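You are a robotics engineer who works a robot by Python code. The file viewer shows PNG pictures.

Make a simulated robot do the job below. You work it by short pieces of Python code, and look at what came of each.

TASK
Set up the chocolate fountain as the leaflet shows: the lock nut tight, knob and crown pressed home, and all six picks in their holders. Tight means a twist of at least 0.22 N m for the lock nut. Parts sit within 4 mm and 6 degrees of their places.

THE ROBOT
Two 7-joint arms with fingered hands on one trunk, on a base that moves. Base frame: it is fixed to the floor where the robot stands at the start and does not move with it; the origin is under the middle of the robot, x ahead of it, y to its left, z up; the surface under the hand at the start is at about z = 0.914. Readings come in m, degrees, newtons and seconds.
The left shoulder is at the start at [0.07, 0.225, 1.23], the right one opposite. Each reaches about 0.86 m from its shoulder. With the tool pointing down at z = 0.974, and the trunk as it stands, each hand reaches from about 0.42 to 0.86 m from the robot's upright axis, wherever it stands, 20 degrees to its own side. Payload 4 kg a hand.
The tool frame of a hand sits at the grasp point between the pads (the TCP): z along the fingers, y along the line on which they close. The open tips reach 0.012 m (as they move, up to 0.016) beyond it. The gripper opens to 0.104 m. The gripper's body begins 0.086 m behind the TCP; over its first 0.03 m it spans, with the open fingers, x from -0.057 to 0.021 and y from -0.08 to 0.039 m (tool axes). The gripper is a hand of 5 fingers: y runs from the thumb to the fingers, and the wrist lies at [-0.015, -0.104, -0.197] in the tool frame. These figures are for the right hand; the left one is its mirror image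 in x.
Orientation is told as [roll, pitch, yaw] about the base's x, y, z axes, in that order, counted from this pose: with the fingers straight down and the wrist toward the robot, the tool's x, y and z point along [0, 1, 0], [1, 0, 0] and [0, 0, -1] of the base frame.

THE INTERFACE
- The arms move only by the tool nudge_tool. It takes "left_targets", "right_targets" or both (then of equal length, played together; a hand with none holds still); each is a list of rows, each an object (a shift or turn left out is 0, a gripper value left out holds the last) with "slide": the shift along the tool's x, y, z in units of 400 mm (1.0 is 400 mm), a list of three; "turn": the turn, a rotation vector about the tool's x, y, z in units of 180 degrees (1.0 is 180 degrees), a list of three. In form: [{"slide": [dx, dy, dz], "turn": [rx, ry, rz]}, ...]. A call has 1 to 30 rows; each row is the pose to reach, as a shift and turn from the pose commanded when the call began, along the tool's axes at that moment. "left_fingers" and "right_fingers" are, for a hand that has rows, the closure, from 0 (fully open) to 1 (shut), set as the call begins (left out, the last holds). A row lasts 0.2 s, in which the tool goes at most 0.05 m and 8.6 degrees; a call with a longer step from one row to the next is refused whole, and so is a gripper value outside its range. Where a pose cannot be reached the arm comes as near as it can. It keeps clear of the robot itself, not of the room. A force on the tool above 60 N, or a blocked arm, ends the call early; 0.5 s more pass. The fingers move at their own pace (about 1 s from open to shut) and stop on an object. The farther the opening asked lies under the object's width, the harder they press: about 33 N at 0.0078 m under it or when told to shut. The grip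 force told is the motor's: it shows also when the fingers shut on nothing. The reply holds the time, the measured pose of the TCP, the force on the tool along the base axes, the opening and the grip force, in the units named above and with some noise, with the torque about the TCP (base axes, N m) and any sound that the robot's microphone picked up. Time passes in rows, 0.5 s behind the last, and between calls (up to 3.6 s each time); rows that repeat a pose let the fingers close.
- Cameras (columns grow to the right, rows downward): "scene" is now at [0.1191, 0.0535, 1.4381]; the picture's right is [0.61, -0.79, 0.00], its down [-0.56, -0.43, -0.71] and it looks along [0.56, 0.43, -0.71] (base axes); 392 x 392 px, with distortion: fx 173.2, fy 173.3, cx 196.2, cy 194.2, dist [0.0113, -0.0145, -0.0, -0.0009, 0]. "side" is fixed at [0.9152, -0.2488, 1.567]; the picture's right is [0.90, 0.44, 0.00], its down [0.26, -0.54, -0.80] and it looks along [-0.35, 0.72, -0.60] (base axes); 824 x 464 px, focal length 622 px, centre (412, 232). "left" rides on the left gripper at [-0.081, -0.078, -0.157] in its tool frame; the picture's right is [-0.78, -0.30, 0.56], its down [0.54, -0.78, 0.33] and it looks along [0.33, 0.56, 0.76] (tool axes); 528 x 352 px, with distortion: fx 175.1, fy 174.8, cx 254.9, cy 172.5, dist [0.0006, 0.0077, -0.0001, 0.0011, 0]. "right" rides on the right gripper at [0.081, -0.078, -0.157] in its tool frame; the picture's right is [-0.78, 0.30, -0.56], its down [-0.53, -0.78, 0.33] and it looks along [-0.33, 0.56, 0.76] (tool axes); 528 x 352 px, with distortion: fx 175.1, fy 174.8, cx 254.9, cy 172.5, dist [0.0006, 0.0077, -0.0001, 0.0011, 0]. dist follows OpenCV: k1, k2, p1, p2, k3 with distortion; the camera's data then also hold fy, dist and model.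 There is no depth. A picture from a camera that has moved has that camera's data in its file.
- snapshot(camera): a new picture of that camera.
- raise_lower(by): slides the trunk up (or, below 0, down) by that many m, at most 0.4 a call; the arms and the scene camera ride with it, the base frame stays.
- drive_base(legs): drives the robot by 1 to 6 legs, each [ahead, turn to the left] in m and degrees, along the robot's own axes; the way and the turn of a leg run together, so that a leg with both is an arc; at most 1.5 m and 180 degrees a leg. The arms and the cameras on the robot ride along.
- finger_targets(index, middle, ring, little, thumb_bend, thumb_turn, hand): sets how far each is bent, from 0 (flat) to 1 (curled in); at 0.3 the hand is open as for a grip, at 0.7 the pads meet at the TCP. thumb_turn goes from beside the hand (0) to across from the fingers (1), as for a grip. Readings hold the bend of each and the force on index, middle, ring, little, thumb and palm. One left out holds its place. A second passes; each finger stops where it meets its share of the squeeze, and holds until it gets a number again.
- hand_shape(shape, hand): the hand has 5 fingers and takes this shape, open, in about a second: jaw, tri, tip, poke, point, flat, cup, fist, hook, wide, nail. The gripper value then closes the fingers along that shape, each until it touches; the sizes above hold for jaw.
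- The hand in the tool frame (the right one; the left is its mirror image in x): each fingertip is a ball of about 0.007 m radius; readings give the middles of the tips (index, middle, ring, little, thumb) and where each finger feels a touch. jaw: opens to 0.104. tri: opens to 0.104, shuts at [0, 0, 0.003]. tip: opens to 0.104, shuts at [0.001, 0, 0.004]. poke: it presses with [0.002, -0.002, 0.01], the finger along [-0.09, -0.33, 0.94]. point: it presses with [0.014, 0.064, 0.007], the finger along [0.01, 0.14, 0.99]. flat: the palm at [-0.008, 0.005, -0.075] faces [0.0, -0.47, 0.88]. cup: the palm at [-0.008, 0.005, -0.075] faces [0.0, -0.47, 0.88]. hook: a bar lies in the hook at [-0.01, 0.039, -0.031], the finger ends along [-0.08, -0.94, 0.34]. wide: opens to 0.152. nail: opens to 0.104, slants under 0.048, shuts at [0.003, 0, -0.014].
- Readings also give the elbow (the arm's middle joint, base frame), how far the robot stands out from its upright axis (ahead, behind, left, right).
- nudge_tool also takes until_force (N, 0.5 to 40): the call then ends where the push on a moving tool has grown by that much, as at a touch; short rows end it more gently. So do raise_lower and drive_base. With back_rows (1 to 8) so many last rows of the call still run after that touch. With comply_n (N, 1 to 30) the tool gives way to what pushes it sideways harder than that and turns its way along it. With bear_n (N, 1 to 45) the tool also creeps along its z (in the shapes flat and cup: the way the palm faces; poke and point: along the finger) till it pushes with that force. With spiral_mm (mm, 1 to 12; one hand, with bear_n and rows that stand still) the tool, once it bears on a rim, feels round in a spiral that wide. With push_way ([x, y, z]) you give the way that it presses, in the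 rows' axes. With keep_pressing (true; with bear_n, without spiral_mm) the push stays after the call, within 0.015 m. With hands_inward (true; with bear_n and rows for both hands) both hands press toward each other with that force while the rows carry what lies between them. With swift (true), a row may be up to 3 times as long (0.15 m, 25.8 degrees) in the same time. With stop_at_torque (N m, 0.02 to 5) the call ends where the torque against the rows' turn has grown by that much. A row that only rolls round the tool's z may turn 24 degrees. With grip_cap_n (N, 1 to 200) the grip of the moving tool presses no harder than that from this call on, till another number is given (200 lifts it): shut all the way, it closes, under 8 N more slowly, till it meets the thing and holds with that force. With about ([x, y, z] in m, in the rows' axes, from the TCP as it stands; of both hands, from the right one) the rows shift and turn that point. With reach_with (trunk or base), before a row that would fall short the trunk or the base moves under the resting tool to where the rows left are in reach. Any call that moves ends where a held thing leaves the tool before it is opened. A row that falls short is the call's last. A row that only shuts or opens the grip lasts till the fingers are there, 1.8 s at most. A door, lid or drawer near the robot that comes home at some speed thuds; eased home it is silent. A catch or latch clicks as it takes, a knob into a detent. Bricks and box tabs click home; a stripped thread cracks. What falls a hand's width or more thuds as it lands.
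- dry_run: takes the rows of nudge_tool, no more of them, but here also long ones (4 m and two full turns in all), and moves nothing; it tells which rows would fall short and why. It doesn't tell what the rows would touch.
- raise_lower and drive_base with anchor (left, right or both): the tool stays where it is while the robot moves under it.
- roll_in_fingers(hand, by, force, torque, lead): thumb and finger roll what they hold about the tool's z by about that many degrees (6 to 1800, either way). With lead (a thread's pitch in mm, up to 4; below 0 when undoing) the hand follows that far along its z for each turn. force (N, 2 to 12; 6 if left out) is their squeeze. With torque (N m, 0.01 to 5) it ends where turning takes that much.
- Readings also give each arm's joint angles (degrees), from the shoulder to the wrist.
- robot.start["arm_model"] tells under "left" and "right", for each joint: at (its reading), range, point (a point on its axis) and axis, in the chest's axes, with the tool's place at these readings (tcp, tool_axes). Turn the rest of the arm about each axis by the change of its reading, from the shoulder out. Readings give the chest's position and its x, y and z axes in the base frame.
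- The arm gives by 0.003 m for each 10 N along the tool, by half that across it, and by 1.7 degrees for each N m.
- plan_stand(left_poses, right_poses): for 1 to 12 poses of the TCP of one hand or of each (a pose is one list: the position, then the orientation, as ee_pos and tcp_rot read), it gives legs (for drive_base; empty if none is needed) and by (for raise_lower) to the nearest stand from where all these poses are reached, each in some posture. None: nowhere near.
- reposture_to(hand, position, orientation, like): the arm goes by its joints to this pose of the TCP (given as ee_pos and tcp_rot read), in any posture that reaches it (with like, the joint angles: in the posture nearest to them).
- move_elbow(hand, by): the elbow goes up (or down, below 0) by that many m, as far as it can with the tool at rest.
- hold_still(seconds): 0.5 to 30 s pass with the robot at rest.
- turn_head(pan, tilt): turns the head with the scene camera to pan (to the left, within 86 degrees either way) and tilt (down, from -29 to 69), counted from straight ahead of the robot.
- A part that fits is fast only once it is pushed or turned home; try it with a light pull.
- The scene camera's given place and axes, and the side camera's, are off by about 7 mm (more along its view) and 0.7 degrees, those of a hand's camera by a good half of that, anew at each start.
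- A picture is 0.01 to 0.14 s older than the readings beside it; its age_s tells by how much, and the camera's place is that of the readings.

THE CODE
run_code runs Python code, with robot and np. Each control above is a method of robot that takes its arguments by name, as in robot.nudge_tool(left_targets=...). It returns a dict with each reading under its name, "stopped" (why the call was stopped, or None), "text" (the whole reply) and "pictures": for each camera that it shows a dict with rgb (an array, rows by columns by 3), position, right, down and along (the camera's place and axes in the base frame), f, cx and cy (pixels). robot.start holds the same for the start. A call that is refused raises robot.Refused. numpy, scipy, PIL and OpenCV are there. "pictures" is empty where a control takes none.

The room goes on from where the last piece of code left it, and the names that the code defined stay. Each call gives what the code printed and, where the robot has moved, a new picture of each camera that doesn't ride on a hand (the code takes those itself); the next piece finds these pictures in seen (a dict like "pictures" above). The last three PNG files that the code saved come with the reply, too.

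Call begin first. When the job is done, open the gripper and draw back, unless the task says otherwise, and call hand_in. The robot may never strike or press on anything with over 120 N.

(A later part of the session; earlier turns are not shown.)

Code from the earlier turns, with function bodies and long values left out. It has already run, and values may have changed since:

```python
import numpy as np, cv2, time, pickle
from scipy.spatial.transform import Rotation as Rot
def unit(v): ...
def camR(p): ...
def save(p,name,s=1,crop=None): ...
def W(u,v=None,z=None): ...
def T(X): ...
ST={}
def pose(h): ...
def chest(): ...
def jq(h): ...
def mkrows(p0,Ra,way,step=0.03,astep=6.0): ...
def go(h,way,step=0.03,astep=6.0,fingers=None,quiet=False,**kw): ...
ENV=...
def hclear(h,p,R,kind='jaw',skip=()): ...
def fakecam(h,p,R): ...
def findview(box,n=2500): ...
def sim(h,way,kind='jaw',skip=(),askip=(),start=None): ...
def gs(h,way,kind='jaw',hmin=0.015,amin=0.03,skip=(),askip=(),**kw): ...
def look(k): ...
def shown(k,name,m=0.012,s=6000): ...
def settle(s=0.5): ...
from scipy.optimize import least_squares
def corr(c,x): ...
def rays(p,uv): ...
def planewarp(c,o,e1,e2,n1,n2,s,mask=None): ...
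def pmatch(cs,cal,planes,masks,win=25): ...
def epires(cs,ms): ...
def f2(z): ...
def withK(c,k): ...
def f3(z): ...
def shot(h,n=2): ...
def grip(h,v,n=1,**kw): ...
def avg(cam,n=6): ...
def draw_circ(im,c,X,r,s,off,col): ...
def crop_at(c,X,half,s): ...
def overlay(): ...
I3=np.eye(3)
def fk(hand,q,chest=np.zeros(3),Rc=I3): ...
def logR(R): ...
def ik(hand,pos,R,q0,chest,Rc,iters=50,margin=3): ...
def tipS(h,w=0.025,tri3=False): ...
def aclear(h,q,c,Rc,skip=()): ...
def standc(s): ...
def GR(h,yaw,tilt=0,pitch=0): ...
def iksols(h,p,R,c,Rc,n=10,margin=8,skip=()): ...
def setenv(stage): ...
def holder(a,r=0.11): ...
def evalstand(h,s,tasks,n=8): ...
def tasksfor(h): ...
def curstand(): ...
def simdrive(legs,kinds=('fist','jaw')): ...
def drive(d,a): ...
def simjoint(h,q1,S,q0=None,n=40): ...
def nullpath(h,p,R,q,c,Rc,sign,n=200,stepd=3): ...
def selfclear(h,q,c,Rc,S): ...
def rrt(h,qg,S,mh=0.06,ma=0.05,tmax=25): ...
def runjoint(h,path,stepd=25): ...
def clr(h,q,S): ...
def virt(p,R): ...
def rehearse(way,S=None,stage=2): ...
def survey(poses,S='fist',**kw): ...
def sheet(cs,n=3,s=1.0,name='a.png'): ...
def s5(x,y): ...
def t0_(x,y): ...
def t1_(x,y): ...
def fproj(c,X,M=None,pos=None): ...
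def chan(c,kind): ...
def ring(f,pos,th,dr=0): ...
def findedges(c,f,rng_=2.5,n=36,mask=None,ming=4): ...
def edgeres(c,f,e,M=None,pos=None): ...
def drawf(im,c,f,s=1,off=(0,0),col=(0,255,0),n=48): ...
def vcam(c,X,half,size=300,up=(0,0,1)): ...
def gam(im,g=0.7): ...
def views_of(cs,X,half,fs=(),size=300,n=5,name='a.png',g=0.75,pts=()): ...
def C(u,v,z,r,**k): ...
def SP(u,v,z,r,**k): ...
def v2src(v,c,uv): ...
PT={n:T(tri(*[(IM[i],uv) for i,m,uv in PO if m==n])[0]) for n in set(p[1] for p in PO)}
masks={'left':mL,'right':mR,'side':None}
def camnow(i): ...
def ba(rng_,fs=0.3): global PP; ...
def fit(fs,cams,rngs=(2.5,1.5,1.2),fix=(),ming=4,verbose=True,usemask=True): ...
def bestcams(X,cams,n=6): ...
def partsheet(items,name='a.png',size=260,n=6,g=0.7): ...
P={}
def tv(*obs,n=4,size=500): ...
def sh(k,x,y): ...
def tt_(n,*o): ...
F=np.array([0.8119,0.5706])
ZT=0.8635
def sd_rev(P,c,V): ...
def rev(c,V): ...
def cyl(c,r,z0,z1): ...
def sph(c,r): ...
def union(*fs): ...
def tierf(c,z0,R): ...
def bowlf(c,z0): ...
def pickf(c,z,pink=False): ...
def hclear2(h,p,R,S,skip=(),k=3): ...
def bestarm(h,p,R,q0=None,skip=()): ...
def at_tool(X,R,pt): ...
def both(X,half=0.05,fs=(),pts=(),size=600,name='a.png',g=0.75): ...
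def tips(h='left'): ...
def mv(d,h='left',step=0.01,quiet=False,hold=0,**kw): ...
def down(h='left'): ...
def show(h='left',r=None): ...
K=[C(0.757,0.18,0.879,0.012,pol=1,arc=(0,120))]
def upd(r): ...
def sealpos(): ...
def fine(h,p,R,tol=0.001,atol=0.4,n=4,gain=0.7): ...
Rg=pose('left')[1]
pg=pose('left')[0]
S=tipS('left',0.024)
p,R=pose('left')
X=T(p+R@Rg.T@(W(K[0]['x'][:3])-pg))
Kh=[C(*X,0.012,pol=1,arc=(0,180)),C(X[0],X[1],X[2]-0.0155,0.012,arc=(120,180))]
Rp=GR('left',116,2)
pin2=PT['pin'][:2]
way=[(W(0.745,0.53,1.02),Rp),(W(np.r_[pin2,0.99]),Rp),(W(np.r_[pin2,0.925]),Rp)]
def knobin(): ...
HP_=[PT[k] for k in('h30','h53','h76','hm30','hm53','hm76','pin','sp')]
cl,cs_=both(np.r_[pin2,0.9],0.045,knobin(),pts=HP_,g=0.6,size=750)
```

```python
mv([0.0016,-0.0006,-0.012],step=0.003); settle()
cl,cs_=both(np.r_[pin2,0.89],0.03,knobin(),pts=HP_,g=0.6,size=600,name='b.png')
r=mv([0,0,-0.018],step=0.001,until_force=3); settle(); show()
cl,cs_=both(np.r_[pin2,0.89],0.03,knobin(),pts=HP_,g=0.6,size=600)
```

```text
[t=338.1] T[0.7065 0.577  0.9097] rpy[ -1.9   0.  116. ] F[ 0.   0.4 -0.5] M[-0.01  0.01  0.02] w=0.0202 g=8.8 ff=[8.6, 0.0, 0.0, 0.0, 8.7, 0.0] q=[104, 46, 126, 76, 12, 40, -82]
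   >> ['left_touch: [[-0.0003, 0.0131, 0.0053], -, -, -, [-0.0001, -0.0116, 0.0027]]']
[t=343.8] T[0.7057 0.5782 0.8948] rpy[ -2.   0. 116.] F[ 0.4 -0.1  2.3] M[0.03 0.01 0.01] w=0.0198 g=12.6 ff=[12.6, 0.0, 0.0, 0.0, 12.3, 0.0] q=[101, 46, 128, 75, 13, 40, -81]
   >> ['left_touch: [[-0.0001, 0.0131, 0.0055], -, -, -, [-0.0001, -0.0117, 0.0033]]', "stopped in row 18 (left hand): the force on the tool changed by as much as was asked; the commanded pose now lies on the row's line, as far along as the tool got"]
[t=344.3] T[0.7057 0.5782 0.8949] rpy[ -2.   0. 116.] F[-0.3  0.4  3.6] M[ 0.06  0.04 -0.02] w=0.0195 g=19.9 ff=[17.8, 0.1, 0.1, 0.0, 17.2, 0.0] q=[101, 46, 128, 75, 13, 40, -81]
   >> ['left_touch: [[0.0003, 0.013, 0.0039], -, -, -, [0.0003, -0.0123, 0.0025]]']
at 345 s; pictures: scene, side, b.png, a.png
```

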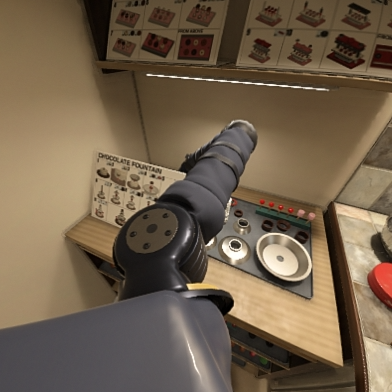

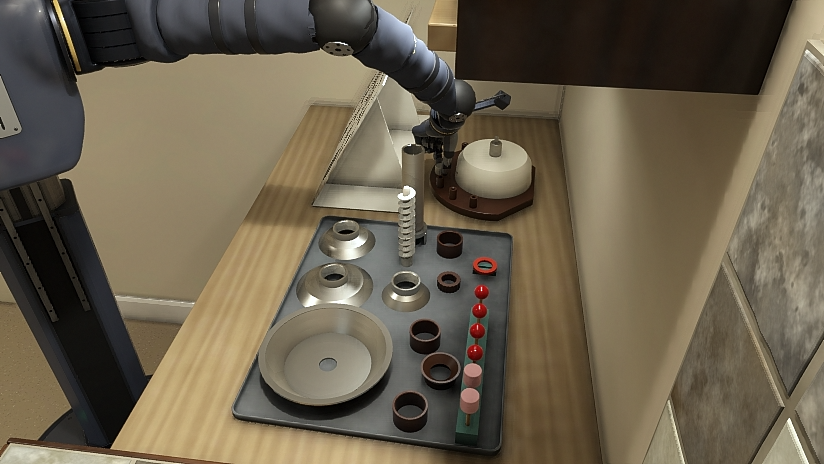

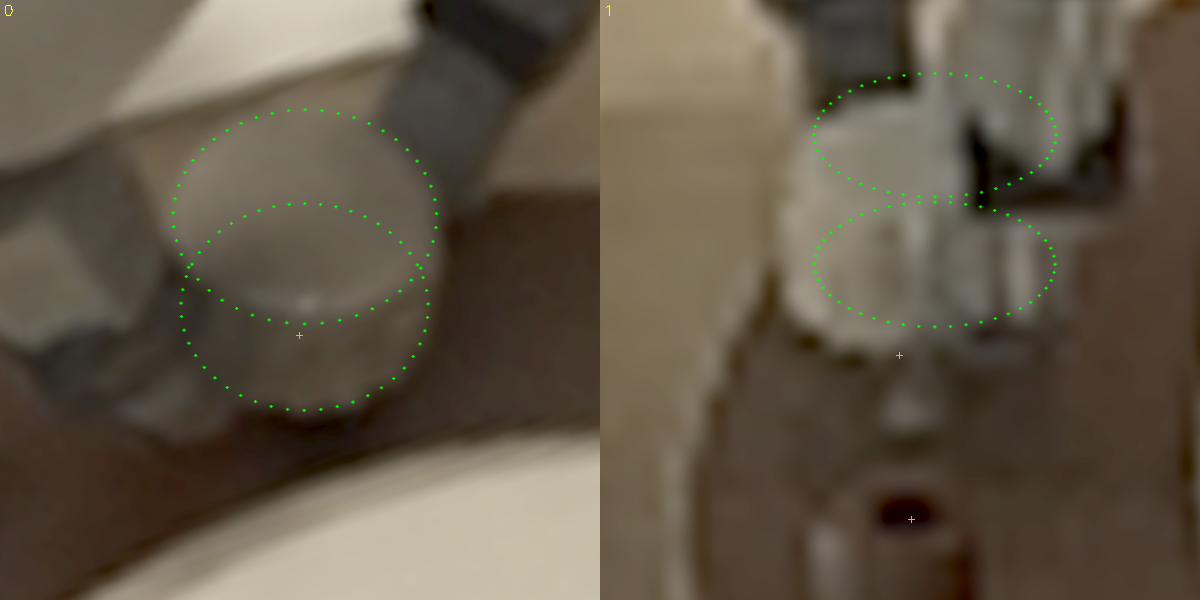

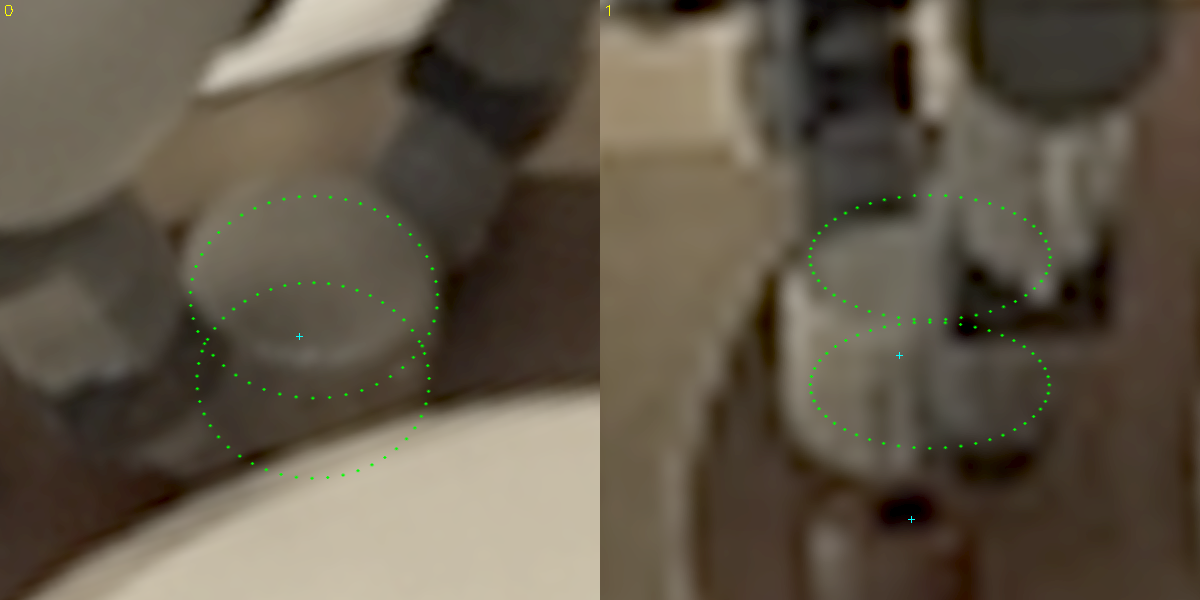

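```python
def bear(n,rows=10,h='left',way=None,**kw):
    r=upd(robot.nudge_tool(**{h+'_targets':[{'slide':[0,0,0]}]*rows},bear_n=n,push_way=way or down(h),**kw)); show(h); return r
r=bear(8,6); r=bear(15,8)
cl,cs_=both(np.r_[pin2,0.89],0.03,knobin(),pts=HP_,g=0.6,size=600); show()
```

```text
[t=346.7] T[0.7041 0.5773 0.8929] rpy[ -1.9  -0.1 116.1] F[ 0.8 -0.1  8.1] M[ 0.04 -0.03  0.03] w=0.0185 g=20.4 ff=[19.8, 0.0, 0.0, 0.0, 20.6, 0.0] q=[101, 46, 128, 75, 13, 39, -80]
   >> ['left_touch: [[-0.0013, 0.0128, 0.0048], -, -, -, [-0.0004, -0.0123, 0.0027]]']
   !! 348.5 heard: snap
[t=348.5] T[0.7049 0.578  0.8923] rpy[ -2.1  -0.3 115.8] F[ 1.2 -1.1 14. ] M[0.05 0.02 0.02] w=0.0191 g=19.9 ff=[20.9, 0.1, 0.0, 0.0, 21.2, 0.1] q=[100, 46, 129, 74, 13, 39, -80]
   >> ['left_touch: [[-0.0008, 0.0129, 0.0036], -, -, -, [-0.0001, -0.012, 0.0019]]', 'heard: snap']
[t=349.5] T[0.705  0.578  0.8923] rpy[ -2.1  -0.3 115.8] F[ 0.4 -0.4 14.4] M[ 0.06  0.01 -0.01] w=0.0191 g=19.5 ff=[20.8, 0.0, 0.1, 0.0, 21.3, 0.0] q=[100, 46, 129, 74, 13, 39, -80]
   >> ['left_touch: [[-0.0009, 0.0132, 0.0044], -, -, -, [-0.0002, -0.0114, 0.002]]']
at 350 s; pictures: scene, side, a.png
```

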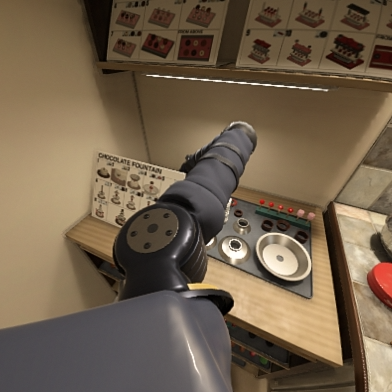

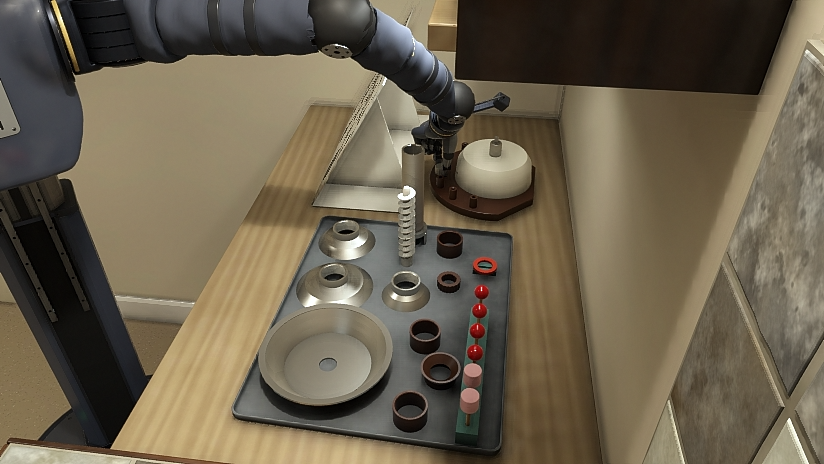

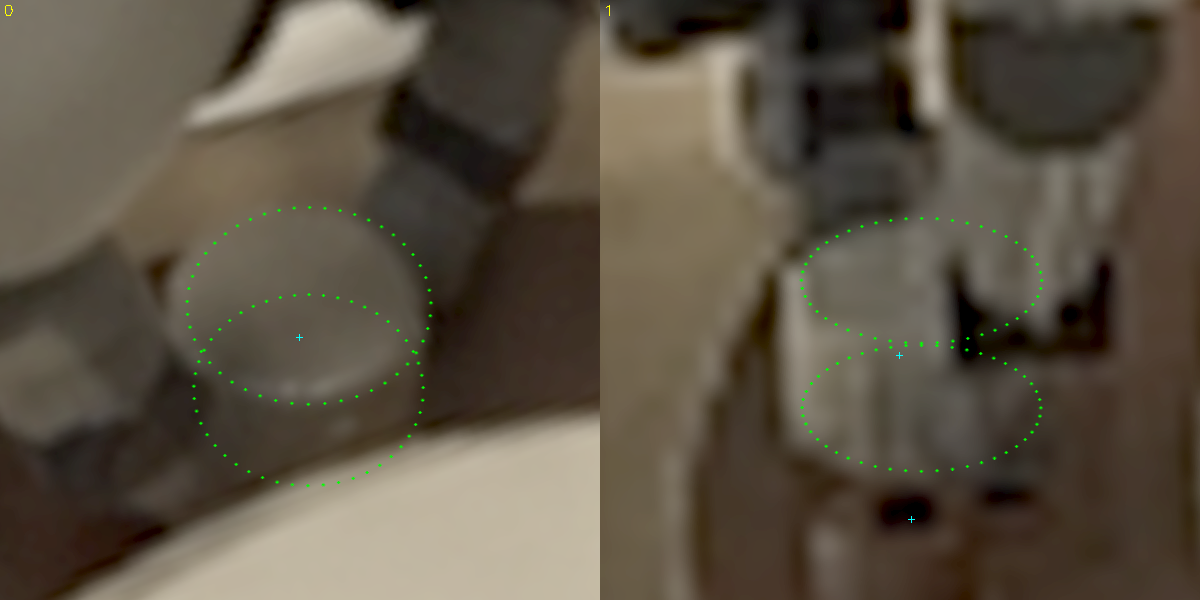

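```python
for i in range(7):
    mv([0,0,0.0012],quiet=True,hold=2); f=ST['left_wrist_force'][2]; print(T(pose('left')[0])[2].round(4),f)
    if f<-1.5: break
def opento(w,n=3,h='left'):
    return grip(h,float(np.clip(1-w/0.104,0,1)),n)
opento(0.033); show()
gs('left',(W(np.r_[pin2,0.99]),Rp),tipS('left',0.034),hmin=0.002,amin=0.025,step=0.008,until_force=4,skip=('plate',))
ENV['knob']=cyl(pin2,0.0125,0.876,0.893)
Kf=[C(*pin2,0.892,0.012,pol=1,arc=(0,110))]; cl=shot('left'); cs_=shot('side'); fit(Kf,[cl,cs_],fix=[(0,3)]); views_of([cl,cs_],np.r_[pin2,0.885],0.04,Kf,600,2,pts=HP_)
```

```text
0.8925 12.4
0.8932 10.0
0.8934 9.1
0.8937 6.5
0.8957 5.7
0.8959 4.9
0.8944 2.9
[t=356.4] T[0.7041 0.5769 0.8946] rpy[ -2.   -0.2 116. ] F[-0.8 -0.8  0.8] M[-0.01  0.   -0.02] w=0.034 g=0.1 ff=[0.0, 0.1, 0.0, 0.1, 0.1, 0.0] q=[101, 46, 128, 75, 13, 39, -80]
[t=360.6] T[0.7037 0.58   0.9891] rpy[ -2.   -0.2 115.9] F[-0.5 -0.2 -0.3] M[-0.02  0.01  0.  ] w=0.034 g=0.1 ff=[0.1, 0.1, 0.0, 0.1, 0.0, 0.0] q=[116, 41, 114, 82, 12, 43, -87]
   sim ((0.0146, 'dome', 56), (0.047, 'leaflet', 14), np.float64(0.0), array([116.,  41., 114.,  82.,  12.,  43., -87.])) now arm (0.0808, 'shelf', 8)
[[0.7035, 0.5783, 0.8929, 0.012]] n 61 med 0.2
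at 362 s; pictures: scene, side, a.png
```

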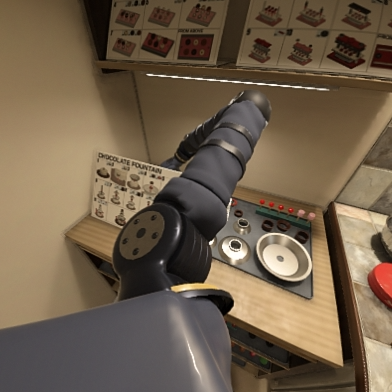

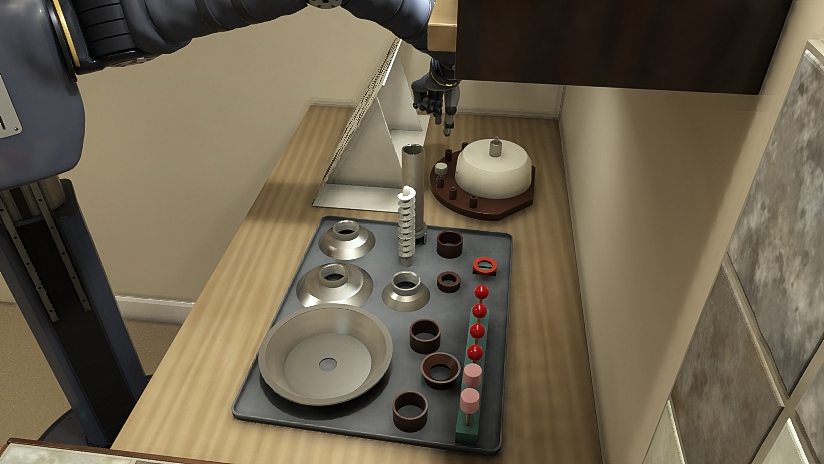

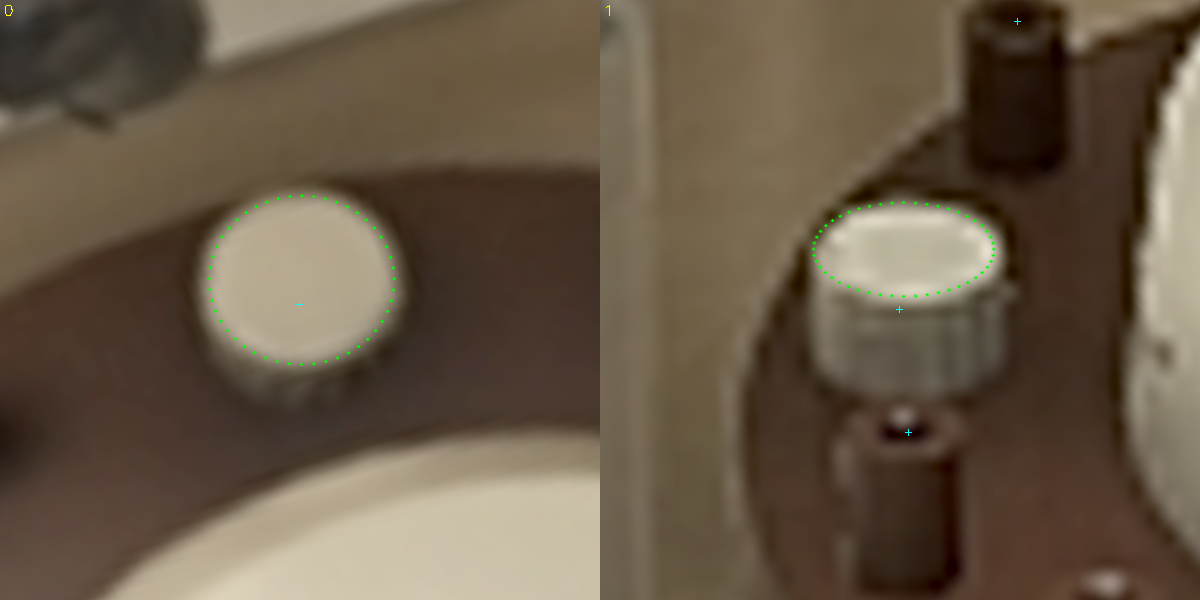

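```python
def simw(way,S,start=None,skip=(),h='left',held=None,hskip=()):
    c,Rc=chest(); p,R=pose(h); q=jq(h)
    if start is not None: p,R,q=start
    for p1,R1 in way:
        hc=ac=oc=(9,); em=0; q6=999
        for pp,RR in mkrows(p,R,[(p1,R1)],0.012,4):
            q,e=ik(h,pp,RR,q,c,Rc); em=max(em,e); hc=min(hc,hclear(h,pp,RR,S,skip)); ac=min(ac,aclear(h,q,c,Rc)); q6=min(q6,abs(q[5]))
            if held is not None: oc=min(oc,hclear(h,pp,RR,held,hskip))
        p,R=p1,R1; print(T(p).round(3),'hand',hc,'arm',ac[:2],'obj',oc[:2],'err',round(em,4),q.round().astype(int).tolist(),'min|q6|',round(q6))
    return p,R,q
def dirv(a): return np.array([np.cos(np.radians(a)),np.sin(np.radians(a)),0])
St=tipS('left',0.018,True); B=np.r_[P['bowl'][0]['x'][:2],ZT]
def bowlgrasp(c,phi,pitch=45): return W(np.array(c)+0.080*dirv(phi)+[0,0,0.026]),GR('left',phi,0,pitch)
phi=215; pg,Rg=bowlgrasp(B,phi)
th=np.arange(0,360,10); BS=np.array([np.r_[Rg.T@(W(B+r*dirv(a)+[0,0,z])-pg),0.002] for a in th for r,z in((0.094,0.033),(0.064,0.002))])
print(hclear2('left',pg,Rg,St,k=5))
st=simw([(W(0.745,0.53,1.02),Rp),(W(0.78,0.30,1.03),GR('left',116,0,10)),(W(0.72,0.12,1.04),GR('left',150,0,30)),(pg+W(0,0,0.08)+W(dirv(phi))*0.03,Rg),(pg-Rg[:,2]*0.04,Rg)],St)
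st=simw([(pg,Rg),bowlgrasp(B+[0,0,0.13],phi),bowlgrasp([0.82,0.13,0.995],240),bowlgrasp([0.825,0.42,0.995],250),bowlgrasp(np.r_[F,0.995],250),bowlgrasp(np.r_[F,0.932],250)],St,st,skip=('bowl',),held=BS,hskip=('bowl','tray','table'))
```

```text
[(4.9, 'tray', 28), (5.5, 'bowl', 28), (8.4, 'table', 28), (47.2, 'counter', 44), (66.4, 'cstuff', 44)]
[0.745 0.53  1.02 ] hand (0.0496, 'leaflet', 44) arm (0.0634, 'shelf') obj (9,) err 0.0002 [115, 36, 115, 75, 12, 54, -83] min|q6| 45
[0.78 0.3  1.03] hand (0.0193, 'tube', 47) arm (0.0515, 'shelf') obj (9,) err 0.0002 [115, 20, 126, 71, 19, 68, -70] min|q6| 54
[0.72 0.12 1.04] hand (0.045, 'auger', 47) arm (0.0517, 'shelf') obj (9,) err 0.0 [122, 0, 133, 88, 43, 62, -36] min|q6| 62
[ 0.497 -0.01   0.97 ] hand (0.0492, 'cstuff', 44) arm (0.0905, 'shelf') obj (9,) err 0.1153 [114, -20, 144, 89, 56, 56, 46] min|q6| 48
[ 0.498 -0.009  0.918] hand (0.0157, 'bowl', 28) arm (0.0984, 'cstuff') obj (9,) err 0.1143 [106, -20, 144, 85, 59, 52, 46] min|q6| 52
[0.521 0.007 0.89 ] hand (0.0049, 'tray', 28) arm (0.0966, 'cstuff') obj (0.0299, 'tL') err 0.1037 [103, -20, 144, 87, 63, 46, 41] min|q6| 46
[0.521 0.007 1.02 ] hand (0.0167, 'tray', 28) arm (0.1048, 'cstuff') obj (0.0342, 'sC') err 0.0949 [123, -20, 144, 95, 52, 56, 43] min|q6| 47
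[0.78  0.061 1.021] hand (0.0569, 'r4', 36) arm (0.0922, 'shelf') obj (0.0494, 'back') err 0.0851 [105, 3, 132, 53, 41, 66, 74] min|q6| 49
[0.798 0.345 1.021] hand (0.0562, 'r2', 36) arm (0.0536, 'shelf') obj (0.0375, 'tube') err 0.0002 [117, 23, 125, 74, 40, 53, 49] min|q6| 53
[0.785 0.495 1.021] hand (0.0545, 'tube', 21) arm (0.0466, 'shelf') obj (0.0221, 'boss') err 0.0 [124, 39, 117, 74, 38, 50, 35] min|q6| 50
[0.785 0.495 0.958] hand (0.02, 'dome', 28) arm (0.0519, 'shelf') obj (0.0, 'dome') err 0.0002 [117, 43, 125, 72, 39, 45, 35] min|q6| 45
at 362 s; pictures: none, as the robot has not moved
```

```python
_chest=chest
class at_stand:
    def __init__(s,st): s.st=st
    def __enter__(s):
        global chest; c=standc(s.st); chest=lambda c=c:c
    def __exit__(s,*a):
        global chest; chest=_chest
s0=curstand(); print(s0)
for psi in(-75,-85):
    with at_stand([s0[0],s0[1],psi,s0[3]]):
        print(psi)
        st=simw([(W(0.745,0.53,1.02),Rp),(W(0.79,0.30,1.03),GR('left',116,0,10)),(W(0.72,0.12,1.04),GR('left',150,0,30)),(pg+W(0,0,0.08)+W(dirv(phi))*0.03,Rg),(pg-Rg[:,2]*0.04,Rg)],St)
        st=simw([(pg,Rg),bowlgrasp(B+[0,0,0.13],phi),bowlgrasp([0.82,0.13,0.995],240),bowlgrasp([0.825,0.42,0.995],250),bowlgrasp(np.r_[F,0.995],250),bowlgrasp(np.r_[F,0.932],250)],St,st,skip=('bowl',),held=BS,hskip=('bowl','tray','table'))
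```

```text
[  0.0332   0.2265 -52.4      1.2601]
-75
[0.745 0.53  1.02 ] hand (0.0496, 'leaflet', 44) arm (0.0612, 'shelf') obj (9,) err 0.0002 [133, 65, 87, 70, 17, 52, -93] min|q6| 44
[0.79 0.3  1.03] hand (0.0261, 'tube', 47) arm (0.0383, 'shelf') obj (9,) err 0.0002 [127, 46, 107, 73, 17, 63, -78] min|q6| 52
[0.72 0.12 1.04] hand (0.0499, 'auger', 47) arm (0.0386, 'shelf') obj (9,) err 0.0 [131, 23, 115, 98, 41, 55, -47] min|q6| 55
[ 0.497 -0.01   0.97 ] hand (0.0492, 'cstuff', 44) arm (0.0839, 'shelf') obj (9,) err 0.0 [122, -20, 143, 123, 75, 35, 30] min|q6| 35
[ 0.498 -0.009  0.918] hand (0.0157, 'bowl', 28) arm (0.0938, 'cstuff') obj (9,) err 0.0002 [113, -18, 144, 120, 86, 32, 23] min|q6| 32
[0.521 0.007 0.89 ] hand (0.0049, 'tray', 28) arm (0.0872, 'cstuff') obj (0.0299, 'tL') err 0.0 [108, -12, 144, 117, 92, 30, 14] min|q6| 30
[0.521 0.007 1.02 ] hand (0.0167, 'tray', 28) arm (0.0943, 'cstuff') obj (0.0342, 'sC') err 0.0001 [126, -20, 135, 124, 68, 41, 29] min|q6| 31
[0.78  0.061 1.021] hand (0.0569, 'r4', 36) arm (0.0908, 'shelf') obj (0.0494, 'back') err 0.0 [108, 20, 114, 73, 56, 63, 54] min|q6| 42
[0.798 0.345 1.021] hand (0.0562, 'r2', 36) arm (0.0557, 'shelf') obj (0.0375, 'tube') err 0.0 [119, 47, 101, 77, 57, 58, 31] min|q6| 57
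[0.785 0.495 1.021] hand (0.0545, 'tube', 21) arm (0.0537, 'shelf') obj (0.0221, 'boss') err 0.0 [128, 64, 85, 69, 60, 61, 17] min|q6| 58
[0.785 0.495 0.958] hand (0.02, 'dome', 28) arm (0.0628, 'shelf') obj (0.0, 'dome') err 0.0002 [125, 69, 96, 67, 57, 53, 19] min|q6| 53
-85
[0.745 0.53  1.02 ] hand (0.0496, 'leaflet', 44) arm (0.0801, 'shelf') obj (9,) err 0.0 [151, 79, 57, 63, 30, 56, -102] min|q6| 51
[0.79 0.3  1.03] hand (0.0261, 'tube', 47) arm (0.0373, 'shelf') obj (9,) err 0.0002 [140, 58, 91, 70, 15, 62, -80] min|q6| 55
[0.72 0.12 1.04] hand (0.0499, 'auger', 47) arm (0.037, 'shelf') obj (9,) err 0.0 [140, 34, 104, 99, 37, 53, -50] min|q6| 53
[ 0.497 -0.01   0.97 ] hand (0.0492, 'cstuff', 44) arm (0.0796, 'shelf') obj (9,) err 0.0 [124, -5, 139, 129, 79, 28, 18] min|q6| 28
[ 0.498 -0.009  0.918] hand (0.0157, 'bowl', 28) arm (0.0937, 'cstuff') obj (9,) err 0.0001 [117, 0, 144, 125, 93, 24, 7] min|q6| 23
[0.521 0.007 0.89 ] hand (0.0049, 'tray', 28) arm (0.0872, 'cstuff') obj (0.0299, 'tL') err 0.0 [112, 6, 143, 122, 102, 25, -4] min|q6| 24
[0.521 0.007 1.02 ] hand (0.0167, 'tray', 28) arm (0.0942, 'cstuff') obj (0.0342, 'sC') err 0.0 [128, -7, 128, 130, 70, 36, 20] min|q6| 25
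[0.78  0.061 1.021] hand (0.0569, 'r4', 36) arm (0.0887, 'shelf') obj (0.0494, 'back') err 0.0 [111, 32, 109, 76, 57, 61, 48] min|q6| 37
[0.798 0.345 1.021] hand (0.0562, 'r2', 36) arm (0.0614, 'shelf') obj (0.0375, 'tube') err 0.0 [124, 61, 88, 74, 61, 61, 27] min|q6| 58
[0.785 0.495 1.021] hand (0.0545, 'tube', 21) arm (0.0617, 'shelf') obj (0.0221, 'boss') err 0.0 [130, 81, 66, 61, 75, 71, 14] min|q6| 61
[0.785 0.495 0.958] hand (0.02, 'dome', 28) arm (0.0893, 'shelf') obj (0.0, 'dome') err 0.0002 [133, 84, 74, 58, 70, 62, 16] min|q6| 62
at 362 s; pictures: none, as the robot has not moved
```

```python
S=tipS('left',0.034)
gs('left',[(W(0.75,0.53,1.02),Rp),(W(0.80,0.33,1.03),GR('left',116,0,5)),(W(0.79,0.22,1.06),GR('left',130,0,10))],S,hmin=0.015,amin=0.035); settle()
s=simdrive([[0,-27]],(S,'jaw')); print(s)
if min(v[0] for v in s[1].values())>0.025: drive(0,-27)
upd(robot.hand_shape(shape='tri',hand='left')); opento(0.018,4); show(); print(ST['left_fingertips'])
simw([(W(0.62,0.03,1.05),GR('left',160,0,30)),(pg+W(0,0,0.08)+W(dirv(phi))*0.03,Rg)],St)
```

```text
[t=365.0] T[0.7898 0.2206 1.0615] rpy[ -0.4  10.2 130. ] F[ 0.1 -0.  -0.3] M[-0.01  0.03 -0.02] w=0.034 g=0.1 ff=[0.0, 0.0, 0.1, 0.0, 0.0, 0.0] q=[112, 18, 127, 56, 24, 86, -51]
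   sim ((0.04, 'back', 13), (0.0358, 'shelf', 12), np.float64(0.0), array([112.,  18., 127.,  56.,  24.,  87., -51.])) now arm (0.0348, 'shelf', 12)
(array([  0.0332,   0.2265, -79.4   ,   1.2598]), {'leftH': (0.0272, 'cstuff', 57), 'leftA': (0.0379, 'shelf', 13), 'rightH': (0.2861, 'counter', 21), 'rightA': (0.4566, 'counter', 17)})
[  0.0348   0.2237 -79.3      1.2598] None stops so far: 2
[t=370.5] T[ 0.7094 -0.1187  1.0604] rpy[ -0.1  10.4 103.3] F[-0.  -0.3 -0.4] M[ 0.02 -0.01 -0.04] w=0.017 g=0.1 ff=[0.0, 0.0, 0.0, 0.0, 0.0, 0.0] q=[112, 18, 127, 56, 24, 87, -51]
[[-0.0087, 0.0157, 0.0042], [0.0092, 0.0158, 0.0048], [0.0251, -0.0072, -0.054], [0.0361, -0.0087, -0.0621], [0.0002, -0.017, 0.0022]]
[0.62 0.03 1.05] hand (0.0325, 'cstuff', 58) arm (0.0842, 'shelf') obj (9,) err 0.0 [132, 7, 118, 114, 50, 55, -34] min|q6| 55
[ 0.497 -0.01   0.97 ] hand (0.0492, 'cstuff', 44) arm (0.1351, 'cstuff') obj (9,) err 0.0 [118, -19, 136, 127, 82, 39, 22] min|q6| 39
at 371 s; pictures: scene, side
```

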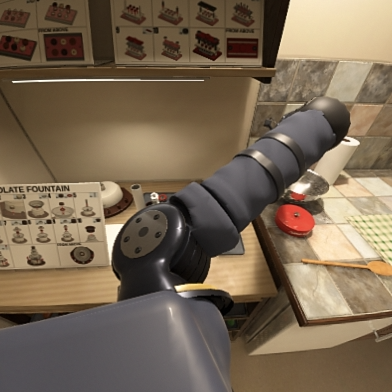

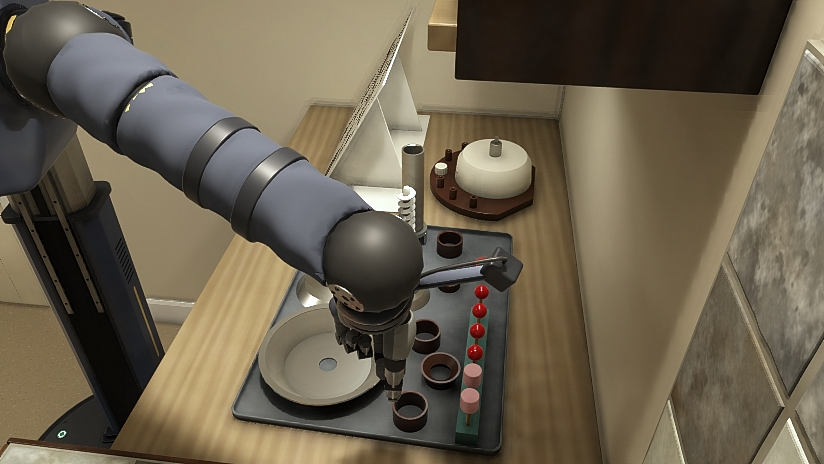

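```python
gs('left',[(W(0.62,0.03,1.05),GR('left',160,0,30)),(pg+W(0,0,0.08)+W(dirv(phi))*0.03,Rg),(pg-Rg[:,2]*0.04,Rg)],St,hmin=0.01,step=0.02)
print(fine('left',pg-Rg[:,2]*0.035,Rg))
cl=shot('left'); cs_=shot('side')
Bf=[C(*f['x']) for f in P['bowl']]; fit(Bf,[cl,cs_],fix=[(k,j) for k in range(4) for j in(2,3)])
views_of([cl,cs_],B+0.04*dirv(phi)+[0,0,0.02],0.1,Bf+[SP(*t,0.007) for t in tips()[[0,1,4]]],750,2)
```

```text
[t=375.5] T[ 0.4978 -0.0103  0.9188] rpy[  -0.4   45.4 -145.2] F[-0.2 -0.7  0.5] M[-0.   -0.01 -0.01] w=0.017 g=0.1 ff=[0.1, 0.1, 0.1, 0.0, 0.0, 0.0] q=[117, -8, 147, 123, 87, 25, 17]
   sim ((0.0157, 'bowl', 28), (0.0842, 'shelf', 16), np.float64(0.0), array([112., -15., 140., 123.,  92.,  34.,  16.])) now arm (0.0921, 'cstuff', 17)
[ 0.1  -0.07 -0.25]
[[0.586, 0.0533, 0.8985, 0.0947], [0.586, 0.0533, 0.8977, 0.0849], [0.586, 0.0533, 0.8668, 0.0127], [0.586, 0.0533, 0.8663, 0.0631]] n 364 med 0.25
at 381 s; pictures: scene, side, a.png
```

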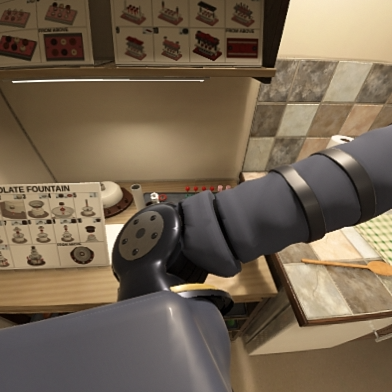

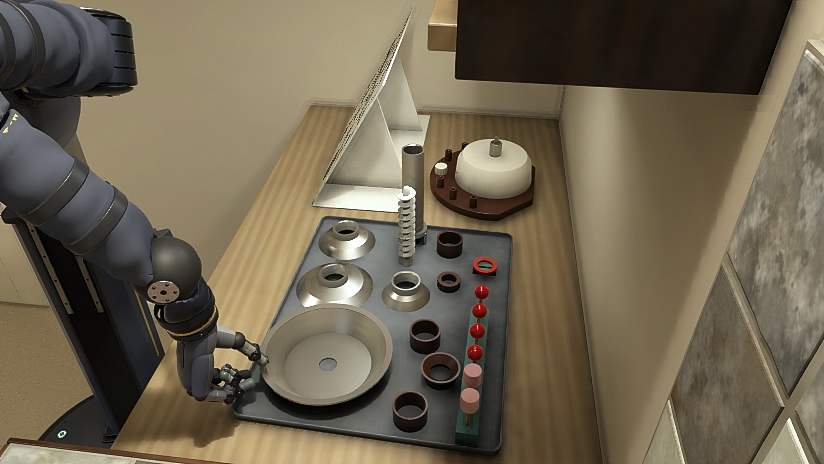

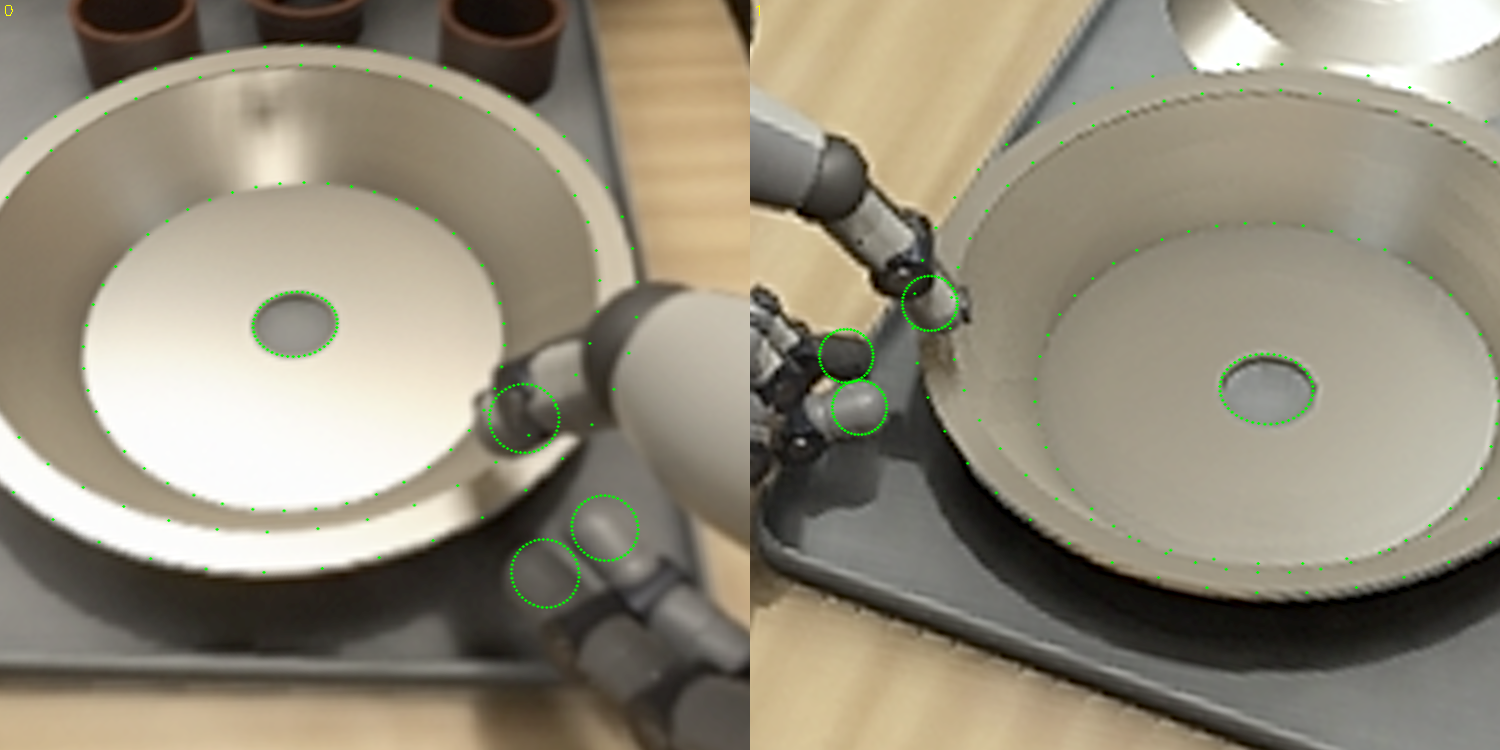

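```python
pg,Rg=bowlgrasp(np.r_[Bf[0]['x'][:2],ZT],phi)
settle(2); F0=np.array(ST['left_wrist_force']); M0=np.array(ST['left_ft_torque']); print(F0,M0)
go('left',(pg,Rg),step=0.004,until_force=3); settle()
r=grip('left',1.0,6,grip_cap_n=40); show(); print(ST['left_fingertips'])
cl=shot('left'); cs_=shot('side')
views_of([cl,cs_],B+0.02*dirv(phi)+[0,0,0.02],0.11,Bf+[SP(*t,0.007) for t in tips()[[0,1,4]]],750,2)
```

```text
[ 0.6  0.3 -0.7] [-0.01  0.02 -0.03]
[t=385.1] T[0.521  0.0064 0.8919] rpy[  -0.1   45.  -145. ] F[ 0.1 -1.6  3.2] M[-0.12  0.09  0.  ] w=0.0168 g=0.0 ff=[0.1, 2.3, 0.1, 0.0, 0.0, 0.0] q=[112, -2, 146, 121, 96, 24, 5]
   >> ['left_touch: [-, [0.0066, 0.0513, -0.0271], -, -, -]']
[t=387.4] T[0.5205 0.0083 0.8889] rpy[  -0.1   44.6 -144.9] F[-1.   0.2  0.5] M[-0.02  0.11  0.04] w=0.0 g=33.0 ff=[15.2, 14.6, 0.0, 0.1, 30.3, 0.1] q=[112, -1, 146, 120, 96, 24, 4]
   >> ['left_touch: [[-0.0089, 0.0015, 0.0037], [0.0067, 0.0022, 0.0058], -, -, [-0.0002, -0.0013, 0.0008]]']
[[-0.0081, 0.0054, 0.0041], [0.0092, 0.006, 0.003], [0.0247, -0.006, -0.0632], [0.0359, -0.0068, -0.0692], [-0.0001, -0.0049, 0.0018]]
at 388 s; pictures: scene, side, a.png
```

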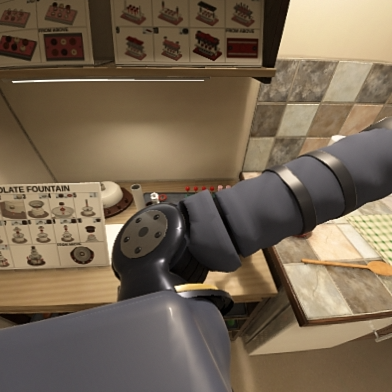

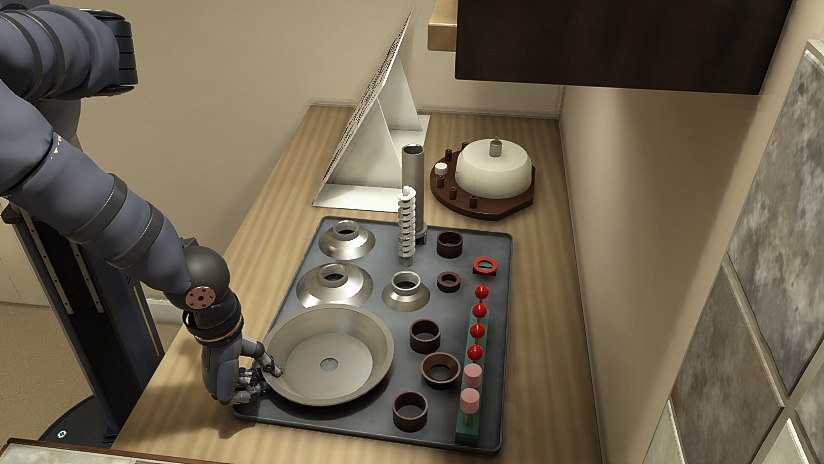

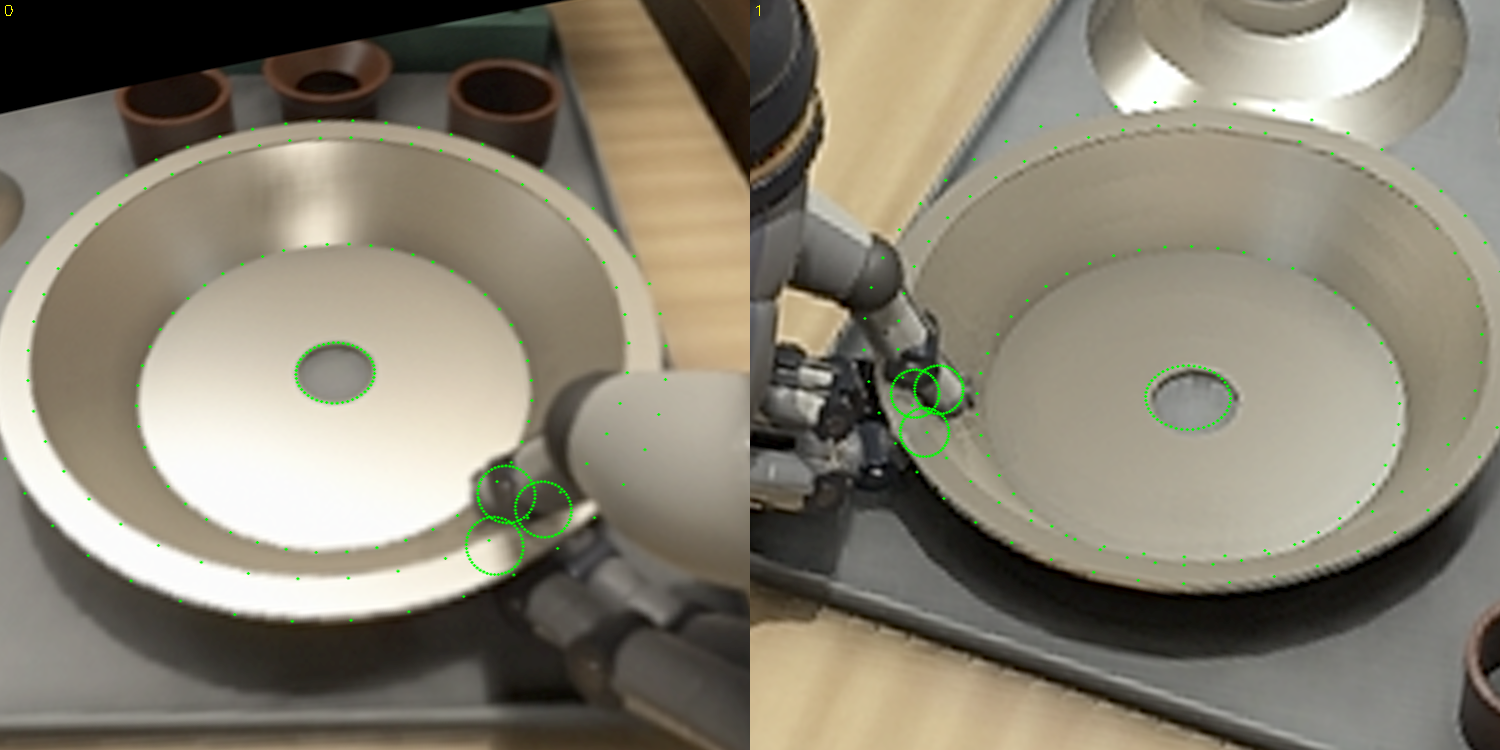

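```python
h12=r'''
def ring(f,pos,th,dr=0):
    C=W(f['x'][:3]); r=f['x'][3]+dr; d=C-pos
    if f['k']=='c':
        n=W(f['n']) if 'n' in f else np.array([0,0,1.]); a=unit(d-n*(d@n)); b=np.cross(n,a)
    else:
        D=np.linalg.norm(d); n=d/D; b=unit(np.cross([0,0,1.],n)); a=np.cross(n,b); C=C-n*r*r/D; r=r*np.sqrt(1-r*r/D/D)
    return C+r*(np.cos(th)[:,None]*a+np.sin(th)[:,None]*b)
def bodyfs(model,o,n):
    n=unit(n); return [dict(k='c',x=np.r_[np.array(o)+n*z,r],n=n,**k) for z,r,k in model]
def fitbody(model,o,n,cams,rngs=(3,2,1.2),sd=(0.003,0.1),ming=4,verbose=True,usemask=True):
    """model: (height along the axis, radius, options); o,n in the table frame"""
    z0=np.r_[o,np.array(n[:2])/n[2]]; z=z0.copy(); w=0.3/np.r_[[sd[0]]*3,[sd[1]]*2]
    for g in rngs:
        fs=bodyfs(model,z[:3],[z[3],z[4],1]); E=[]
        for c in cams:
            for k,f in enumerate(fs):
                e=findedges(c,f,g*(1.3 if c['hand']=='side' else 1),48,masks.get(c['hand']) if usemask else None,ming)
                if e is not None: E.append((c,k,e,camR(c),np.array(c['position'])))
        def res(z):
            fs=bodyfs(model,z[:3],[z[3],z[4],1]); return np.concatenate([edgeres(c,fs[k],e,M,p) for c,k,e,M,p in E]+[(z-z0)*w])
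        sol=least_squares(res,z,loss='cauchy',f_scale=0.3,x_scale=[1e-3]*3+[0.02]*2,max_nfev=15); z=sol.x
    n=unit([z[3],z[4],1])
    if verbose: print('body',z[:3].round(4),'lean deg (u,v)',np.degrees(np.arctan(z[3:])).round(1),'n',len(sol.fun),'med',np.median(np.abs(sol.fun)).round(2))
    return z[:3],n,bodyfs(model,z[:3],n)
def totool(o,n,h='left'):
    p,R=pose(h); return R.T@(W(o)-p),R.T@W(n)
def fromtool(ot,nt,h='left'):
    p,R=pose(h); return T(p+R@ot),T(R@nt)
def placepose(ot,nt,o,R):
    """tool pose near R with the held axis upright and the held origin at o"""
    a=R@nt; ax=np.cross(a,[0,0,1.]); s=np.linalg.norm(ax); R2=(Rot.from_rotvec(ax/s*np.arcsin(s)).as_matrix() if s>1e-9 else I3)@R
    return W(o)-R2@ot,R2
'''
open('h12.py','w').write(h12); exec(h12)
MB=[(0.035,0.0947,{}),(0.0342,0.0849,{}),(0.0033,0.0127,{}),(0.0028,0.0631,dict(arc=(0,100)))]
o,n,fs=fitbody(MB,np.r_[Bf[0]['x'][:2],ZT],[0,0,1],[cl]); ot,nt=totool(o,n)
mv([0,0,0.02],step=0.002); settle(2); print('load',T(np.array(ST['left_wrist_force'])-F0),T(np.array(ST['left_ft_torque'])-M0))
cl=shot('left'); cs_=shot('side'); o,n=fromtool(ot,nt); o,n,fs=fitbody(MB,o,n,[cl,cs_],rngs=(6,4,2,1.2))
views_of([cl,cs_],o+[0,0,0.02],0.12,fs,750,2); show()
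```

```text
body [0.5875 0.0533 0.8619] lean deg (u,v) [-0.2  0.2] n 165 med 0.11
[t=390.7] T[0.5205 0.0071 0.9093] rpy[  -0.3   44.9 -145.1] F[ 0.2 -0.7 -2.2] M[-0.11  0.24 -0.03] w=0.0 g=32.9 ff=[14.0, 17.2, 0.0, 0.0, 30.0, 0.1] q=[116, -2, 146, 122, 90, 23, 9]
   >> ['left_touch: [[-0.0082, 0.0014, 0.0049], [0.006, 0.002, 0.0081], -, -, [0.0, -0.0015, 0.0012]]']
load [-1.2586  0.6449 -1.9   ] [-0.1282  0.1499  0.    ]
body [0.5866 0.0524 0.8749] lean deg (u,v) [5.1 1.2] n 314 med 0.24
[t=393.7] T[0.5206 0.0071 0.9092] rpy[  -0.4   44.8 -145.2] F[-0.3 -0.2 -3.1] M[-0.13  0.13  0.  ] w=0.0 g=32.9 ff=[13.7, 16.6, 0.0, 0.0, 29.1, 0.0] q=[116, -2, 146, 122, 90, 23, 9]
   >> ['left_touch: [[-0.0083, 0.0006, 0.0056], [0.0058, 0.0015, 0.0083], -, -, [0.0001, -0.0014, 0.0012]]']
at 394 s; pictures: scene, side, a.png
```

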